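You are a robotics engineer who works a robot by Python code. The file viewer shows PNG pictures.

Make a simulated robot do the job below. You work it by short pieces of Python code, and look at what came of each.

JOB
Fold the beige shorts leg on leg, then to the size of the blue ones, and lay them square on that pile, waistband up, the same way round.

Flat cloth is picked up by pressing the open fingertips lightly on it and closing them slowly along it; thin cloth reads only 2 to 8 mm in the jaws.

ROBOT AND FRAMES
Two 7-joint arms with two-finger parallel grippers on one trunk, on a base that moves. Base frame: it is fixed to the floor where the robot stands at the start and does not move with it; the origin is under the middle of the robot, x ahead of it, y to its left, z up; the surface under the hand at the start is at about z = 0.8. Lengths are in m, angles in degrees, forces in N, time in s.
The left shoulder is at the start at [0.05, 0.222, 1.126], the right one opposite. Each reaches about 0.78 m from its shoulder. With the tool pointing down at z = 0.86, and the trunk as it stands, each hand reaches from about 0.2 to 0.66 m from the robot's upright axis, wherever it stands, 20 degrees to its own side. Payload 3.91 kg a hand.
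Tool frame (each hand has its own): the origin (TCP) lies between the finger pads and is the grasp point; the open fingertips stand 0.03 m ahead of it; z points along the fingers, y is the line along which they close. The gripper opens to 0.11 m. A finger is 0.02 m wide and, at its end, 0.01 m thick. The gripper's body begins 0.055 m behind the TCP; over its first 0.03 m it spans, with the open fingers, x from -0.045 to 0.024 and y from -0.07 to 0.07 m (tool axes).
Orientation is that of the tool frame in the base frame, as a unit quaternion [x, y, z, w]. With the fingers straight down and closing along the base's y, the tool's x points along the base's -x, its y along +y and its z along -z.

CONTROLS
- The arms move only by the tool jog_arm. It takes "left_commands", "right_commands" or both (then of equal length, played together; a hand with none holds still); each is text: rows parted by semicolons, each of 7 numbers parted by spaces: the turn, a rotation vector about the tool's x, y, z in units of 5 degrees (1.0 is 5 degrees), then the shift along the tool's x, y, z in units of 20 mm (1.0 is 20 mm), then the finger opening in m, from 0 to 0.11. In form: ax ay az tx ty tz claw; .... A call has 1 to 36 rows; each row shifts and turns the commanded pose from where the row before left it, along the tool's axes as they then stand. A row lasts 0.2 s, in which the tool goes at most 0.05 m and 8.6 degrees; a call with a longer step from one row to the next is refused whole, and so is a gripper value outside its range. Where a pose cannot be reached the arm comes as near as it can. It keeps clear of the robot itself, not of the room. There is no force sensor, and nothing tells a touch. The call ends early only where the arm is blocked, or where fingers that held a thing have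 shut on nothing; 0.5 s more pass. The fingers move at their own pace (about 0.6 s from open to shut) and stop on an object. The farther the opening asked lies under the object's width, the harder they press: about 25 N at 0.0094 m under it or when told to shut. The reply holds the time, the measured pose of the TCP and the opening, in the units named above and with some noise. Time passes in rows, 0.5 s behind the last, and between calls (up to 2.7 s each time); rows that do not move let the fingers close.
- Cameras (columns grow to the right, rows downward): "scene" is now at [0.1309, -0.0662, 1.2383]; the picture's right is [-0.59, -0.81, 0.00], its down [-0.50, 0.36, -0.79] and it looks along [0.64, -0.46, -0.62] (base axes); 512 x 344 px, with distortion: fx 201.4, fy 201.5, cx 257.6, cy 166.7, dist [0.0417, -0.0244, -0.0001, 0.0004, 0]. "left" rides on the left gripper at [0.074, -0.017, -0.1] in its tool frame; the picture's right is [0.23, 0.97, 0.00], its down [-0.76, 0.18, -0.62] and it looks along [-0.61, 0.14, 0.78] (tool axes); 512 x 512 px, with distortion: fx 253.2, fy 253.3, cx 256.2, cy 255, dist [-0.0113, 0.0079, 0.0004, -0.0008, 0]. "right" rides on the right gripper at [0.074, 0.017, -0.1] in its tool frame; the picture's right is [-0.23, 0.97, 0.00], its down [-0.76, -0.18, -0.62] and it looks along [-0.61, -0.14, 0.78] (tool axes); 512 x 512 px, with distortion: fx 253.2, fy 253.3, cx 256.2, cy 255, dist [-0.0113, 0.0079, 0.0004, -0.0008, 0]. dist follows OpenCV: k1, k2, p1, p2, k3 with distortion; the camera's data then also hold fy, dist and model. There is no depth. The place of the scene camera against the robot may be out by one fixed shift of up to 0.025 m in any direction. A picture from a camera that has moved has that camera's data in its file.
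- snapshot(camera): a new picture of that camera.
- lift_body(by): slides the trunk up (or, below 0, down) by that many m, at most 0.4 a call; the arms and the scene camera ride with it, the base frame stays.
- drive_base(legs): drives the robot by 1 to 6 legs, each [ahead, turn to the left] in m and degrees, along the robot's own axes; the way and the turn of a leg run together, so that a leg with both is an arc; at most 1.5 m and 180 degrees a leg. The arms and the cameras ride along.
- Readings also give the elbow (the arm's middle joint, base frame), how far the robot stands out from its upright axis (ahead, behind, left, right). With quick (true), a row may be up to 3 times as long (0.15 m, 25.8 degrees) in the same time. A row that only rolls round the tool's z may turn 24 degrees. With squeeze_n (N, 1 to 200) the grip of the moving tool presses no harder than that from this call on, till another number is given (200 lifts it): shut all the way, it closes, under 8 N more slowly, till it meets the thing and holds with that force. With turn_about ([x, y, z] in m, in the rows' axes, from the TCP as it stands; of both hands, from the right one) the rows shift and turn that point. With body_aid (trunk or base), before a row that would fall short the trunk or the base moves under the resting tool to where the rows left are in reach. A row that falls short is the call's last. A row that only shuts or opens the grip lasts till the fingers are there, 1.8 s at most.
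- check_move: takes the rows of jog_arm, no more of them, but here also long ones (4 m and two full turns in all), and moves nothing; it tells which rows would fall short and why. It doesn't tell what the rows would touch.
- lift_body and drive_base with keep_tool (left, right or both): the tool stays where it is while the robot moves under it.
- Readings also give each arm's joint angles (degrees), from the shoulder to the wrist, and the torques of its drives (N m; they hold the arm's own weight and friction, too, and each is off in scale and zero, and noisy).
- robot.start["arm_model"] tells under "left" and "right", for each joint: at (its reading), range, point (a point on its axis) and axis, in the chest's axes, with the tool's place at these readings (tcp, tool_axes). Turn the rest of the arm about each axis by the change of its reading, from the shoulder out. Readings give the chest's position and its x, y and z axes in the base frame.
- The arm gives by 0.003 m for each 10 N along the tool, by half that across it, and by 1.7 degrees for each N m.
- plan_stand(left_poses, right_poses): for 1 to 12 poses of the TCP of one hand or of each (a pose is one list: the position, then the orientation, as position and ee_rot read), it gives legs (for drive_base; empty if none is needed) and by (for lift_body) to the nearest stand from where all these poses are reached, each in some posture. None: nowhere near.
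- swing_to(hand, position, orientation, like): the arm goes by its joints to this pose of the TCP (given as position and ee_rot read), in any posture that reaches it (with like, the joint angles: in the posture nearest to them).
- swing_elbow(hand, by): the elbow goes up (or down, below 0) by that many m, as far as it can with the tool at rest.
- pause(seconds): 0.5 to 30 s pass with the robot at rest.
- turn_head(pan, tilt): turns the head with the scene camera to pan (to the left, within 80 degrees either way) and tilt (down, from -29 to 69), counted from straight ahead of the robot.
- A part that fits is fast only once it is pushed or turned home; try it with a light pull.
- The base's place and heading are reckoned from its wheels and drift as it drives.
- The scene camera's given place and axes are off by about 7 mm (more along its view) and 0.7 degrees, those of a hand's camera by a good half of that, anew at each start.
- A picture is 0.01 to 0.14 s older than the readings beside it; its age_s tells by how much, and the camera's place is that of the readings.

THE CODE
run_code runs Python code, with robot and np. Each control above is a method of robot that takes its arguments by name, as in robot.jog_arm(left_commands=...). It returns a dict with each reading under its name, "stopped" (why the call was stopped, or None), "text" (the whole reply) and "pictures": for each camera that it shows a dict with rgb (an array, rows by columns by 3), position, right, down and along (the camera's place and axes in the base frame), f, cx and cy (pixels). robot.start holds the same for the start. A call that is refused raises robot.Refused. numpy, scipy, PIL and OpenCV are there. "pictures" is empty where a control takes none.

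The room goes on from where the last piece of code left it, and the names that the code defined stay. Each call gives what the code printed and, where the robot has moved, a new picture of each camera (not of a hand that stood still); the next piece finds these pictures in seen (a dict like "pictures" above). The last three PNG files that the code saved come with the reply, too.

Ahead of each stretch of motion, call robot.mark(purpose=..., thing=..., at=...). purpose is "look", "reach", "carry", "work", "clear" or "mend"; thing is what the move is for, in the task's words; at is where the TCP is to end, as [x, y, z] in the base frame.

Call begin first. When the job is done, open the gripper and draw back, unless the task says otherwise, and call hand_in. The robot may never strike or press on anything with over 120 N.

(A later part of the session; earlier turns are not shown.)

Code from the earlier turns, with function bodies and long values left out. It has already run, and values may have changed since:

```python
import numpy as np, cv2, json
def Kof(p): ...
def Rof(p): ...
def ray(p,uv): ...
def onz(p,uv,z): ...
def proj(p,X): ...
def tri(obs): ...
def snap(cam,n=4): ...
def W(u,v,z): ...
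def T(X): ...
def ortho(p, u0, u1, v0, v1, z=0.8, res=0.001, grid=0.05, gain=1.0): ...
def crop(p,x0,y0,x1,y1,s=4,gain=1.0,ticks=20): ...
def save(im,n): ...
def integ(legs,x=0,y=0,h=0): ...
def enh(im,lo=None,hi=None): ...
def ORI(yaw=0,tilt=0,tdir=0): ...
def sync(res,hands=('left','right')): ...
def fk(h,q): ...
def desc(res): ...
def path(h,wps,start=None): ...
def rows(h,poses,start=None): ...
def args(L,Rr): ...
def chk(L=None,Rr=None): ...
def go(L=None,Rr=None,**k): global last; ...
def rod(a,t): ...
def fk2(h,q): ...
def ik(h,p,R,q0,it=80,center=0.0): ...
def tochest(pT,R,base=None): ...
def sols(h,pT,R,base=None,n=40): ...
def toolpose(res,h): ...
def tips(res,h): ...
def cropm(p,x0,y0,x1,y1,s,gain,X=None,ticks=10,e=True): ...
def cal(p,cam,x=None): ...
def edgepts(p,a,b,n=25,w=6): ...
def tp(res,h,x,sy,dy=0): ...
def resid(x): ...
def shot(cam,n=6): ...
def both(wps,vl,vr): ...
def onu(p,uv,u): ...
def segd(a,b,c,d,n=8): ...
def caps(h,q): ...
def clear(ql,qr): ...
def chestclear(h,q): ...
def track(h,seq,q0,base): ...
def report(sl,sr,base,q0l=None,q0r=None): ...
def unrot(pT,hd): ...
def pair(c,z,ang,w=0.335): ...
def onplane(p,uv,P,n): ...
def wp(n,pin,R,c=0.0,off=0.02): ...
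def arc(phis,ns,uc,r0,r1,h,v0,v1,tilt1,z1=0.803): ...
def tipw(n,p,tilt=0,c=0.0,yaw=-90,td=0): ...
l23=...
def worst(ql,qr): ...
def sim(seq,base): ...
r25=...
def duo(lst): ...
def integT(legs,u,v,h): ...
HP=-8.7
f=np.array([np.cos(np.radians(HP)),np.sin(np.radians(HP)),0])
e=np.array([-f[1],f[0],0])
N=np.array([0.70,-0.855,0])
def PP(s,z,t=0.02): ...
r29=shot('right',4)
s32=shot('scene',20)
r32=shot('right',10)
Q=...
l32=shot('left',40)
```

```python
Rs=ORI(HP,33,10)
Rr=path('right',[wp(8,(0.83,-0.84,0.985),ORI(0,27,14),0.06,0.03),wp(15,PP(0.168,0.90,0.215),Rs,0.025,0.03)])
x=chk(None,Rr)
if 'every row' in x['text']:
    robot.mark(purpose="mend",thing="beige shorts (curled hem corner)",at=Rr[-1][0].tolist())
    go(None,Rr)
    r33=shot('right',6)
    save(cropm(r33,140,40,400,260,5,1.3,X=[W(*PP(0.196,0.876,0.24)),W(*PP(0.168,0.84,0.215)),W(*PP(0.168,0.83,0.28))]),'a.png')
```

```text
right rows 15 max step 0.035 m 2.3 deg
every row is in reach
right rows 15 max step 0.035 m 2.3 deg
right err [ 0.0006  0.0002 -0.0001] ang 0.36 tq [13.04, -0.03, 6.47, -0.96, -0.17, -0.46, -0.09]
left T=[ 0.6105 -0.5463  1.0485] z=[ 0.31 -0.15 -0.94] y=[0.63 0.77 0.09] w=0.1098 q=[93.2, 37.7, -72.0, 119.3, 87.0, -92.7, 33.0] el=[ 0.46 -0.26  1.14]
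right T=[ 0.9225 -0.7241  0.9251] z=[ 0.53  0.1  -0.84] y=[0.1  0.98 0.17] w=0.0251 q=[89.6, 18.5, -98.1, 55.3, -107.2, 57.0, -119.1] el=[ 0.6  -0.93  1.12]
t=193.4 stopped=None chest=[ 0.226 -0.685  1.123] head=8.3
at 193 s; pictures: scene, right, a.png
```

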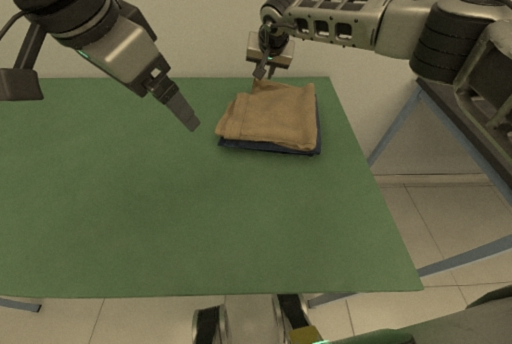

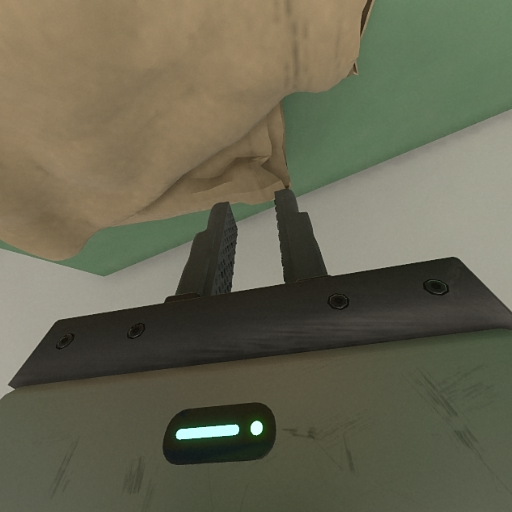

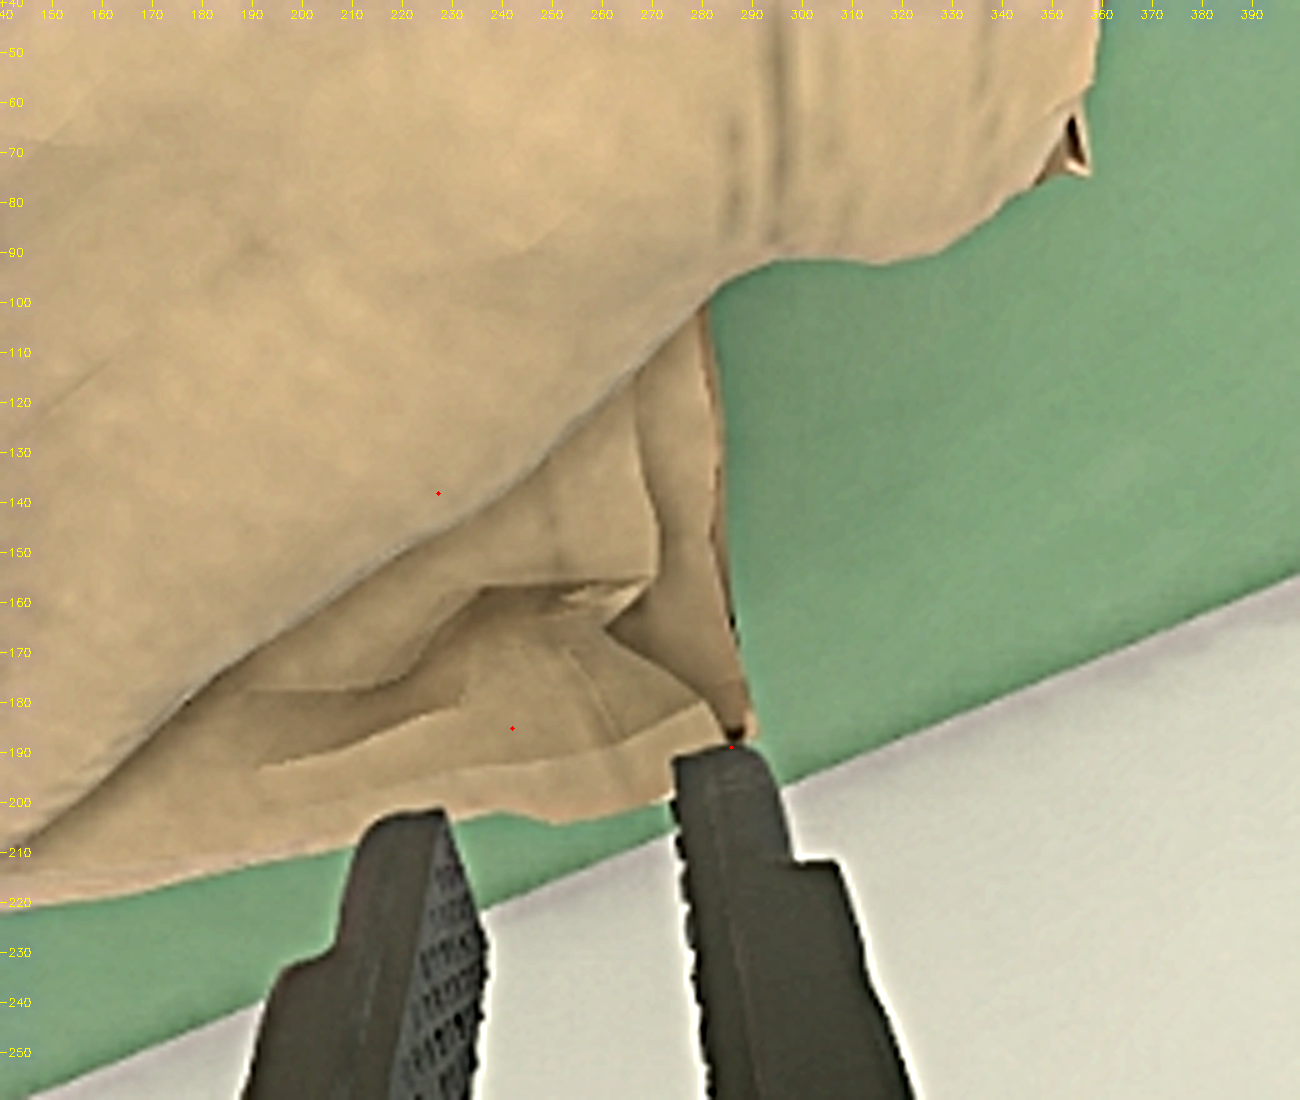

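```python
Rs2=ORI(HP,37,10)
Rr=path('right',[wp(4,PP(0.165,0.862,0.228),ORI(HP,34,10),0.025,0.03),wp(8,PP(0.165,0.843,0.255),ORI(HP,36,10),0.025,0.03),wp(12,PP(0.165,0.837,0.282),Rs2,0.025,0.03),wp(13,PP(0.165,0.837,0.282),Rs2,0.025,0.03),
  wp(18,PP(0.16,0.91,0.275),ORI(HP,40,10),0.04,0.03),wp(25,(0.84,-0.84,0.99),ORI(0,28,14),0.08,0.03),wp(33,(0.64,-0.90,1.05),ORI(8,24,16),0.11,0.03)])
x=chk(None,Rr)
if 'every row' in x['text']:
    robot.mark(purpose="mend",thing="beige shorts (curled hem corner)",at=Rr[12][0].tolist())
    go(None,Rr[:18])
    robot.mark(purpose="clear",thing="beige shorts (on the blue pile)",at=Rr[-1][0].tolist())
    r34=cal(robot.snapshot(camera='right')['pictures']['right'],'right')
    go(None,Rr[18:])
    s35=shot('scene',16);l35=shot('left',14);r35=shot('right',8)
    save(cropm(r34,120,20,380,240,4,1.3),'a.png')
    save(cropm(s35,205,68,335,165,9,1.7),'b.png')
    save(cropm(l35,120,150,305,300,6,2.1),'c.png')
```

```text
right rows 33 max step 0.036 m 2.5 deg
right hand would fall short: row 11 (row 11: the arm is stretched; short by 0.004 m and 0.0 degrees; another posture of the arm reaches the last pose; with body_aid the robot looks for a place from which the rows are in reach)
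at 193 s; pictures: scene
```

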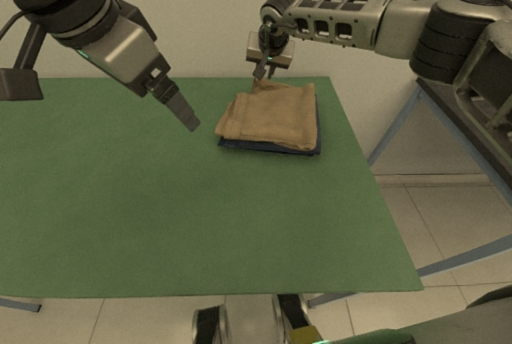

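```python
Rs2=ORI(HP,40,12)
Rr=path('right',[wp(4,PP(0.165,0.862,0.228),ORI(HP,35,11),0.025,0.03),wp(8,PP(0.165,0.843,0.253),ORI(HP,38,12),0.025,0.03),wp(12,PP(0.165,0.837,0.277),Rs2,0.025,0.03),wp(13,PP(0.165,0.837,0.277),Rs2,0.025,0.03),
  wp(18,PP(0.16,0.91,0.268),ORI(HP,41,12),0.04,0.03),wp(25,(0.84,-0.84,0.99),ORI(0,28,14),0.08,0.03),wp(33,(0.64,-0.90,1.05),ORI(8,24,16),0.11,0.03)])
x=chk(None,Rr)
if 'every row' in x['text']:
    robot.mark(purpose="mend",thing="beige shorts (curled hem corner)",at=Rr[12][0].tolist())
    go(None,Rr[:18])
    r34=shot('right',5)
    save(cropm(r34,120,20,380,240,4,1.3),'a.png')
    l34=shot('left',14);save(cropm(l34,120,150,305,300,6,2.1),'b.png')
```

```text
right rows 33 max step 0.036 m 2.8 deg
every row is in reach
right rows 18 max step 0.019 m 0.8 deg
right err [ 0.0001 -0.      0.0001] ang 0.34 tq [13.94, 0.14, 5.54, -0.79, -0.14, -0.55, -0.11]
left T=[ 0.6107 -0.546   1.0482] z=[ 0.31 -0.15 -0.94] y=[0.63 0.77 0.09] w=0.1098 q=[93.2, 37.7, -72.0, 119.3, 87.0, -92.7, 32.9] el=[ 0.46 -0.26  1.14]
right T=[ 0.97   -0.7415  0.9327] z=[ 0.64  0.13 -0.76] y=[0.07 0.97 0.23] w=0.0399 q=[87.7, 16.4, -96.7, 44.1, -107.8, 47.1, -125.4] el=[ 0.61 -0.92  1.11]
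t=197.4 stopped=None chest=[ 0.226 -0.685  1.123] head=8.3
at 197 s; pictures: scene, right, a.png, b.png
```

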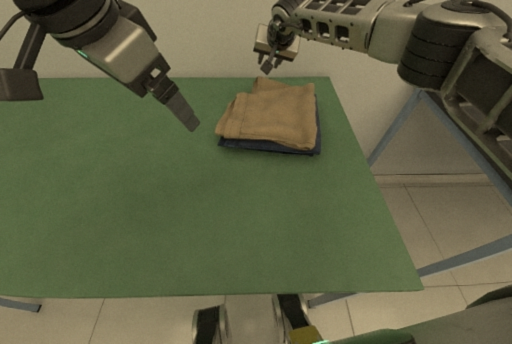

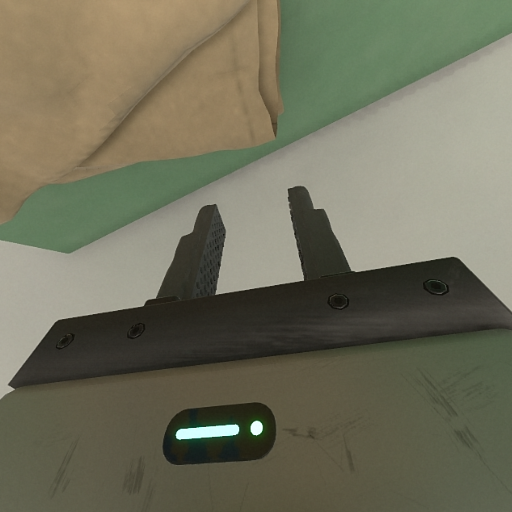

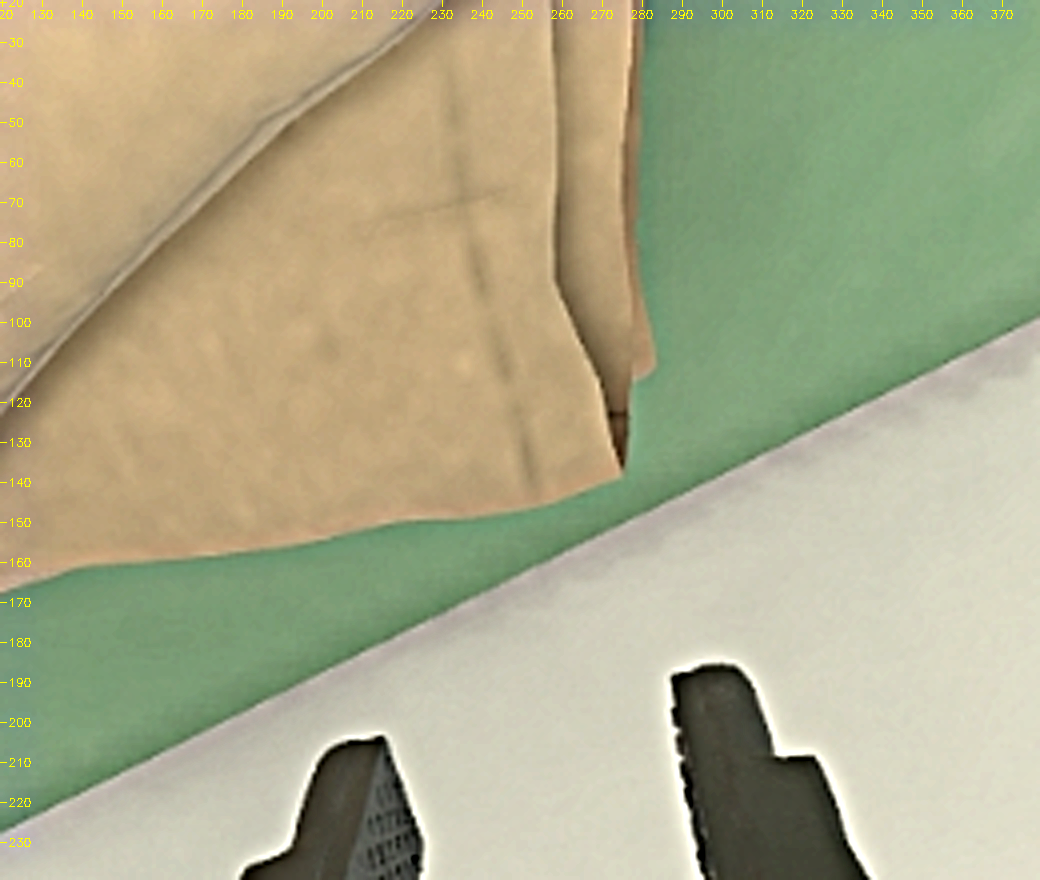

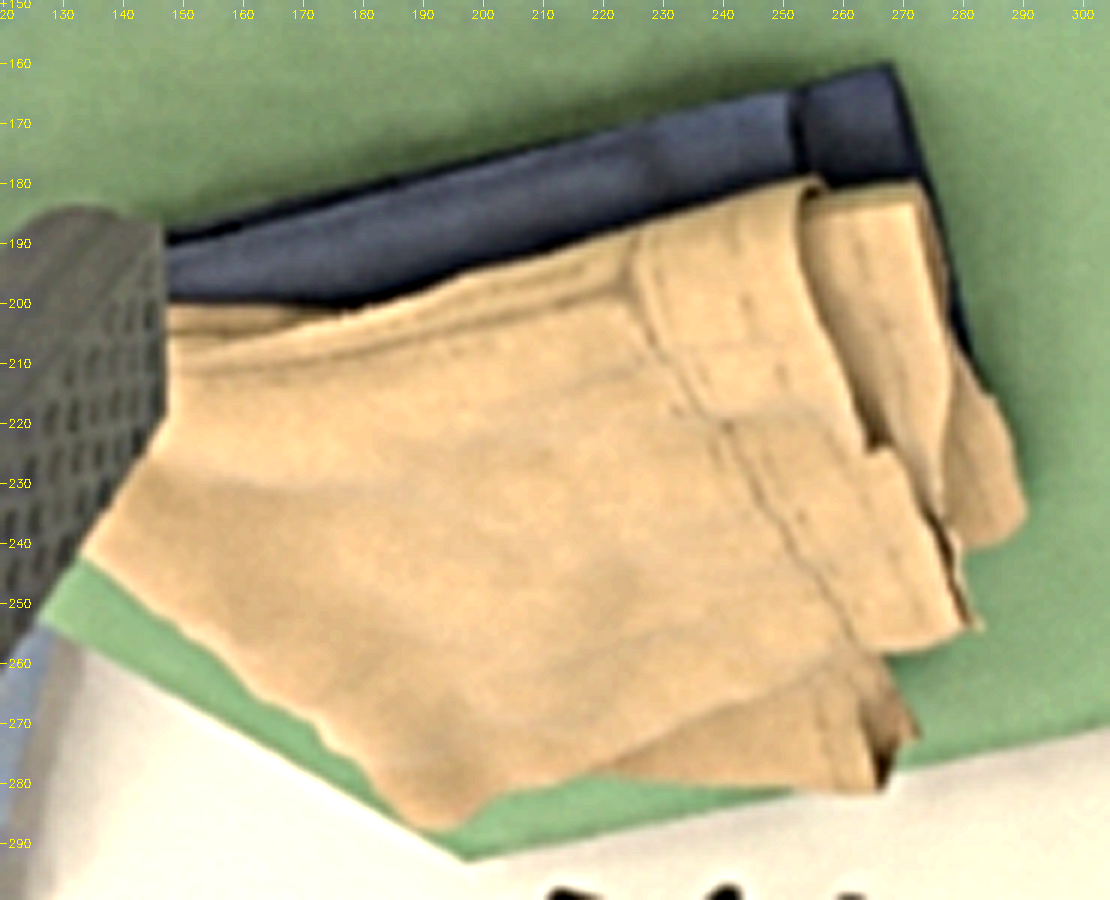

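```python
robot.mark(purpose="clear",thing="beige shorts (on the blue pile)",at=Rr[-1][0].tolist())
go(None,Rr[18:])
s35=shot('scene',20);l35=shot('left',14);r35=shot('right',8)
save(cropm(s35,205,68,335,165,10,1.6),'a.png')
save(np.hstack([enh(ortho(p,0.62,1.08,-0.95,-0.52,0.84,0.0007,0.05,g_)) for p,g_ in((s35,1.6),(l35,2.0),(r35,1.3))]),'b.png')
for k,o in {'top hem corner':[(l35,(266,281.5)),(r34,(275,138))],'lower hem corner':[(l35,(272.5,272.5)),(r34,(283,112))]}.items():
    X,e_=tri(o);X=T(X);d=X-N;print(k,X.round(3),'across %.3f along %.3f'%(d@f,d@e),np.round(e_,3))
```

```text
right rows 15 max step 0.036 m 2.8 deg
right err [ 0.0002 -0.0003 -0.0003] ang 0.29 tq [5.21, -3.91, 6.15, -2.39, -0.11, -0.21, -0.09]
left T=[ 0.6106 -0.546   1.0483] z=[ 0.31 -0.15 -0.94] y=[0.63 0.77 0.09] w=0.1098 q=[93.3, 37.7, -72.0, 119.2, 87.1, -92.8, 32.9] el=[ 0.46 -0.26  1.14]
right T=[ 0.6284 -0.9037  1.0771] z=[ 0.39  0.11 -0.91] y=[-0.15  0.99  0.06] w=0.1098 q=[115.1, 77.1, -86.7, 131.3, -85.1, 90.5, -124.6] el=[ 0.43 -1.17  1.16]
t=200.8 stopped=None chest=[ 0.226 -0.685  1.123] head=8.3
top hem corner [ 1.002 -0.707  0.862] across 0.276 along 0.192 [0.002 0.002]
lower hem corner [ 1.011 -0.693  0.838] across 0.283 along 0.207 [0.003 0.003]
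at 201 s; pictures: scene, right, a.png, b.png
```

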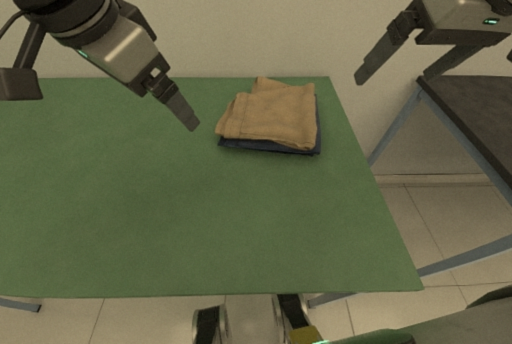

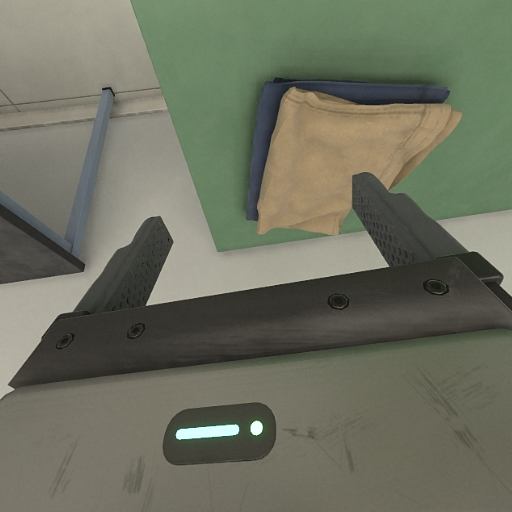

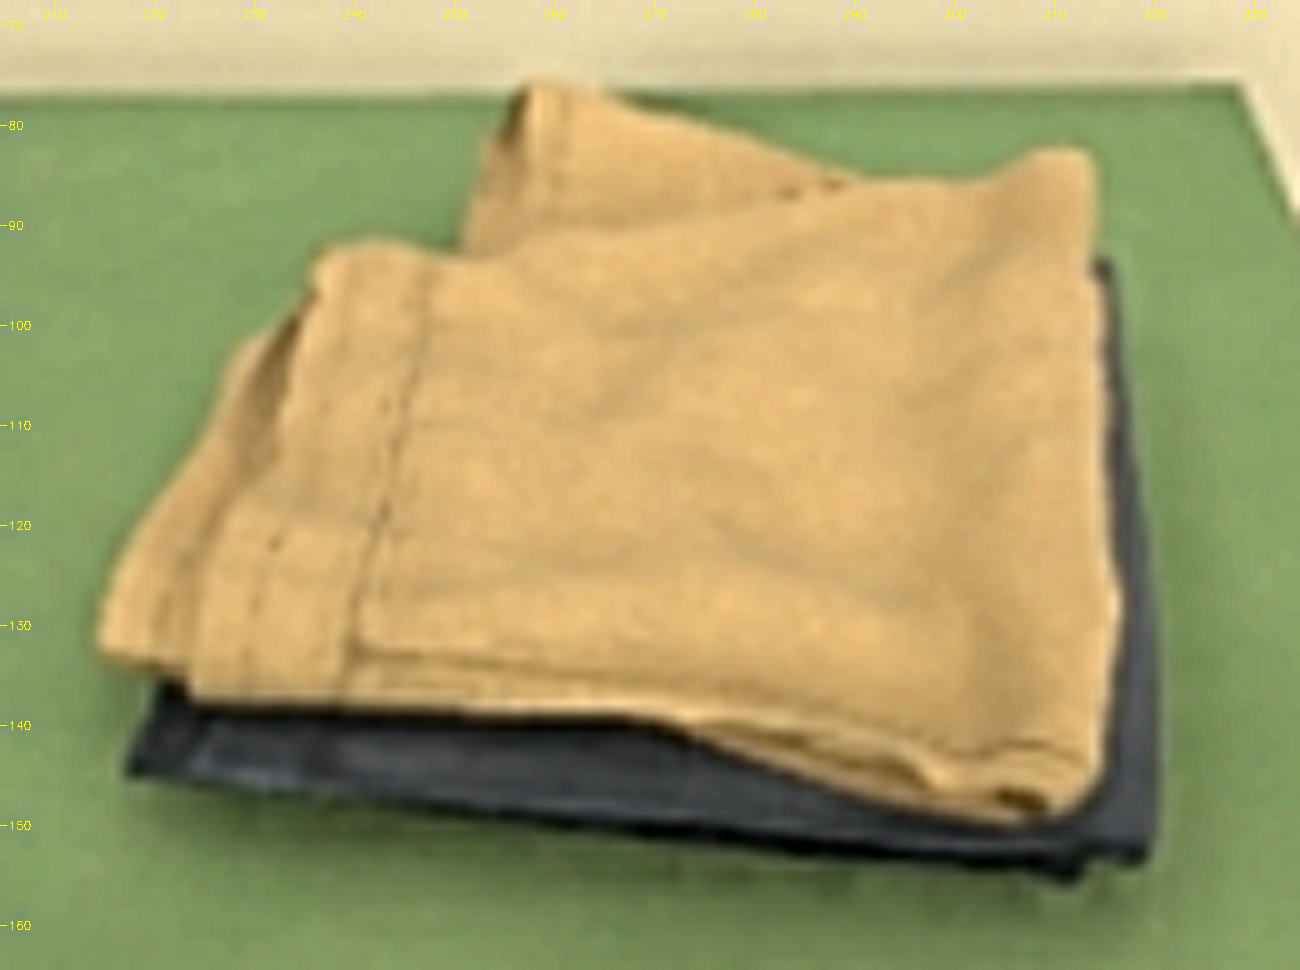

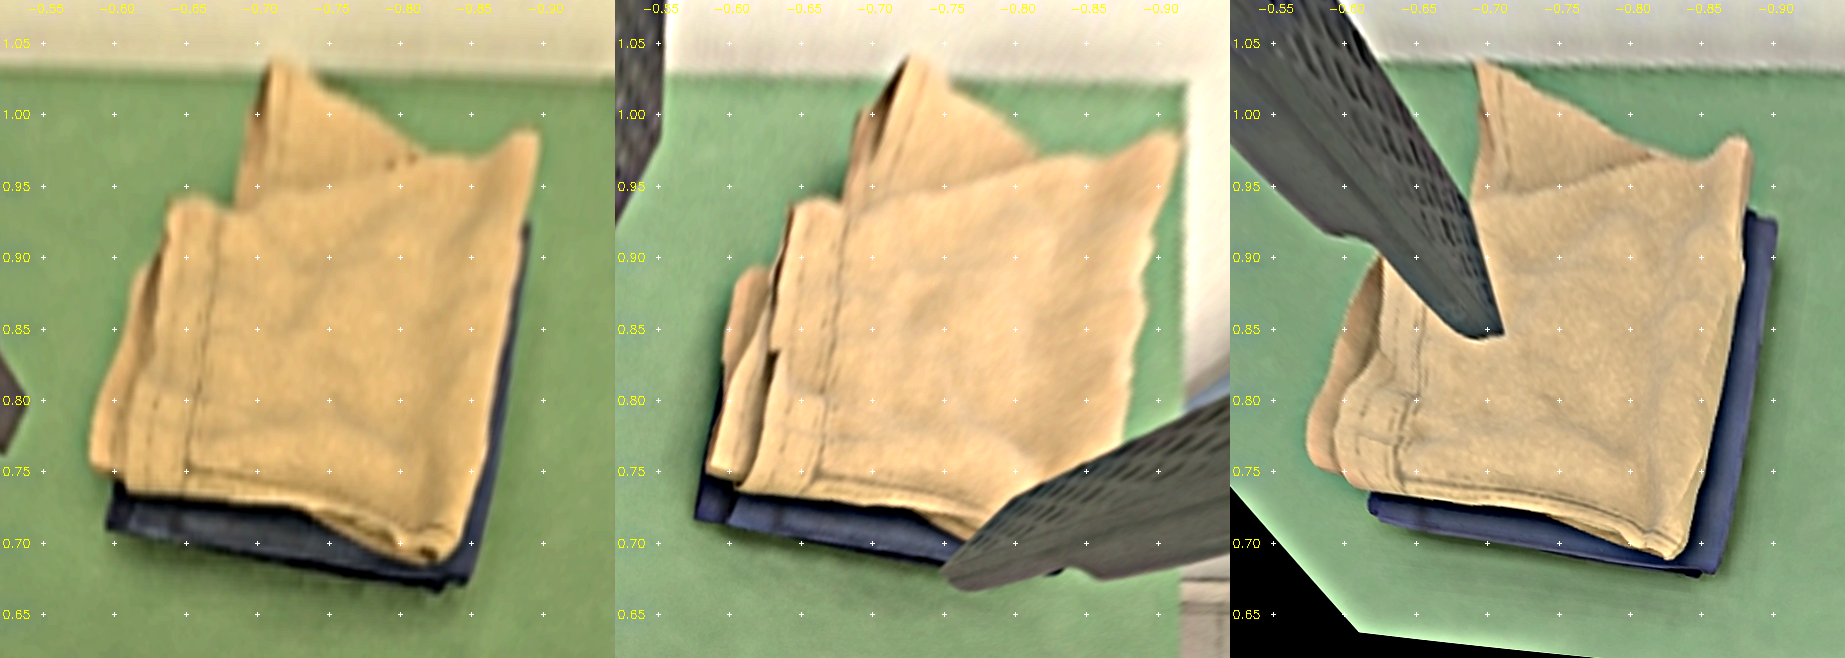

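Request:
hand_in()

```text
Handed in.
```

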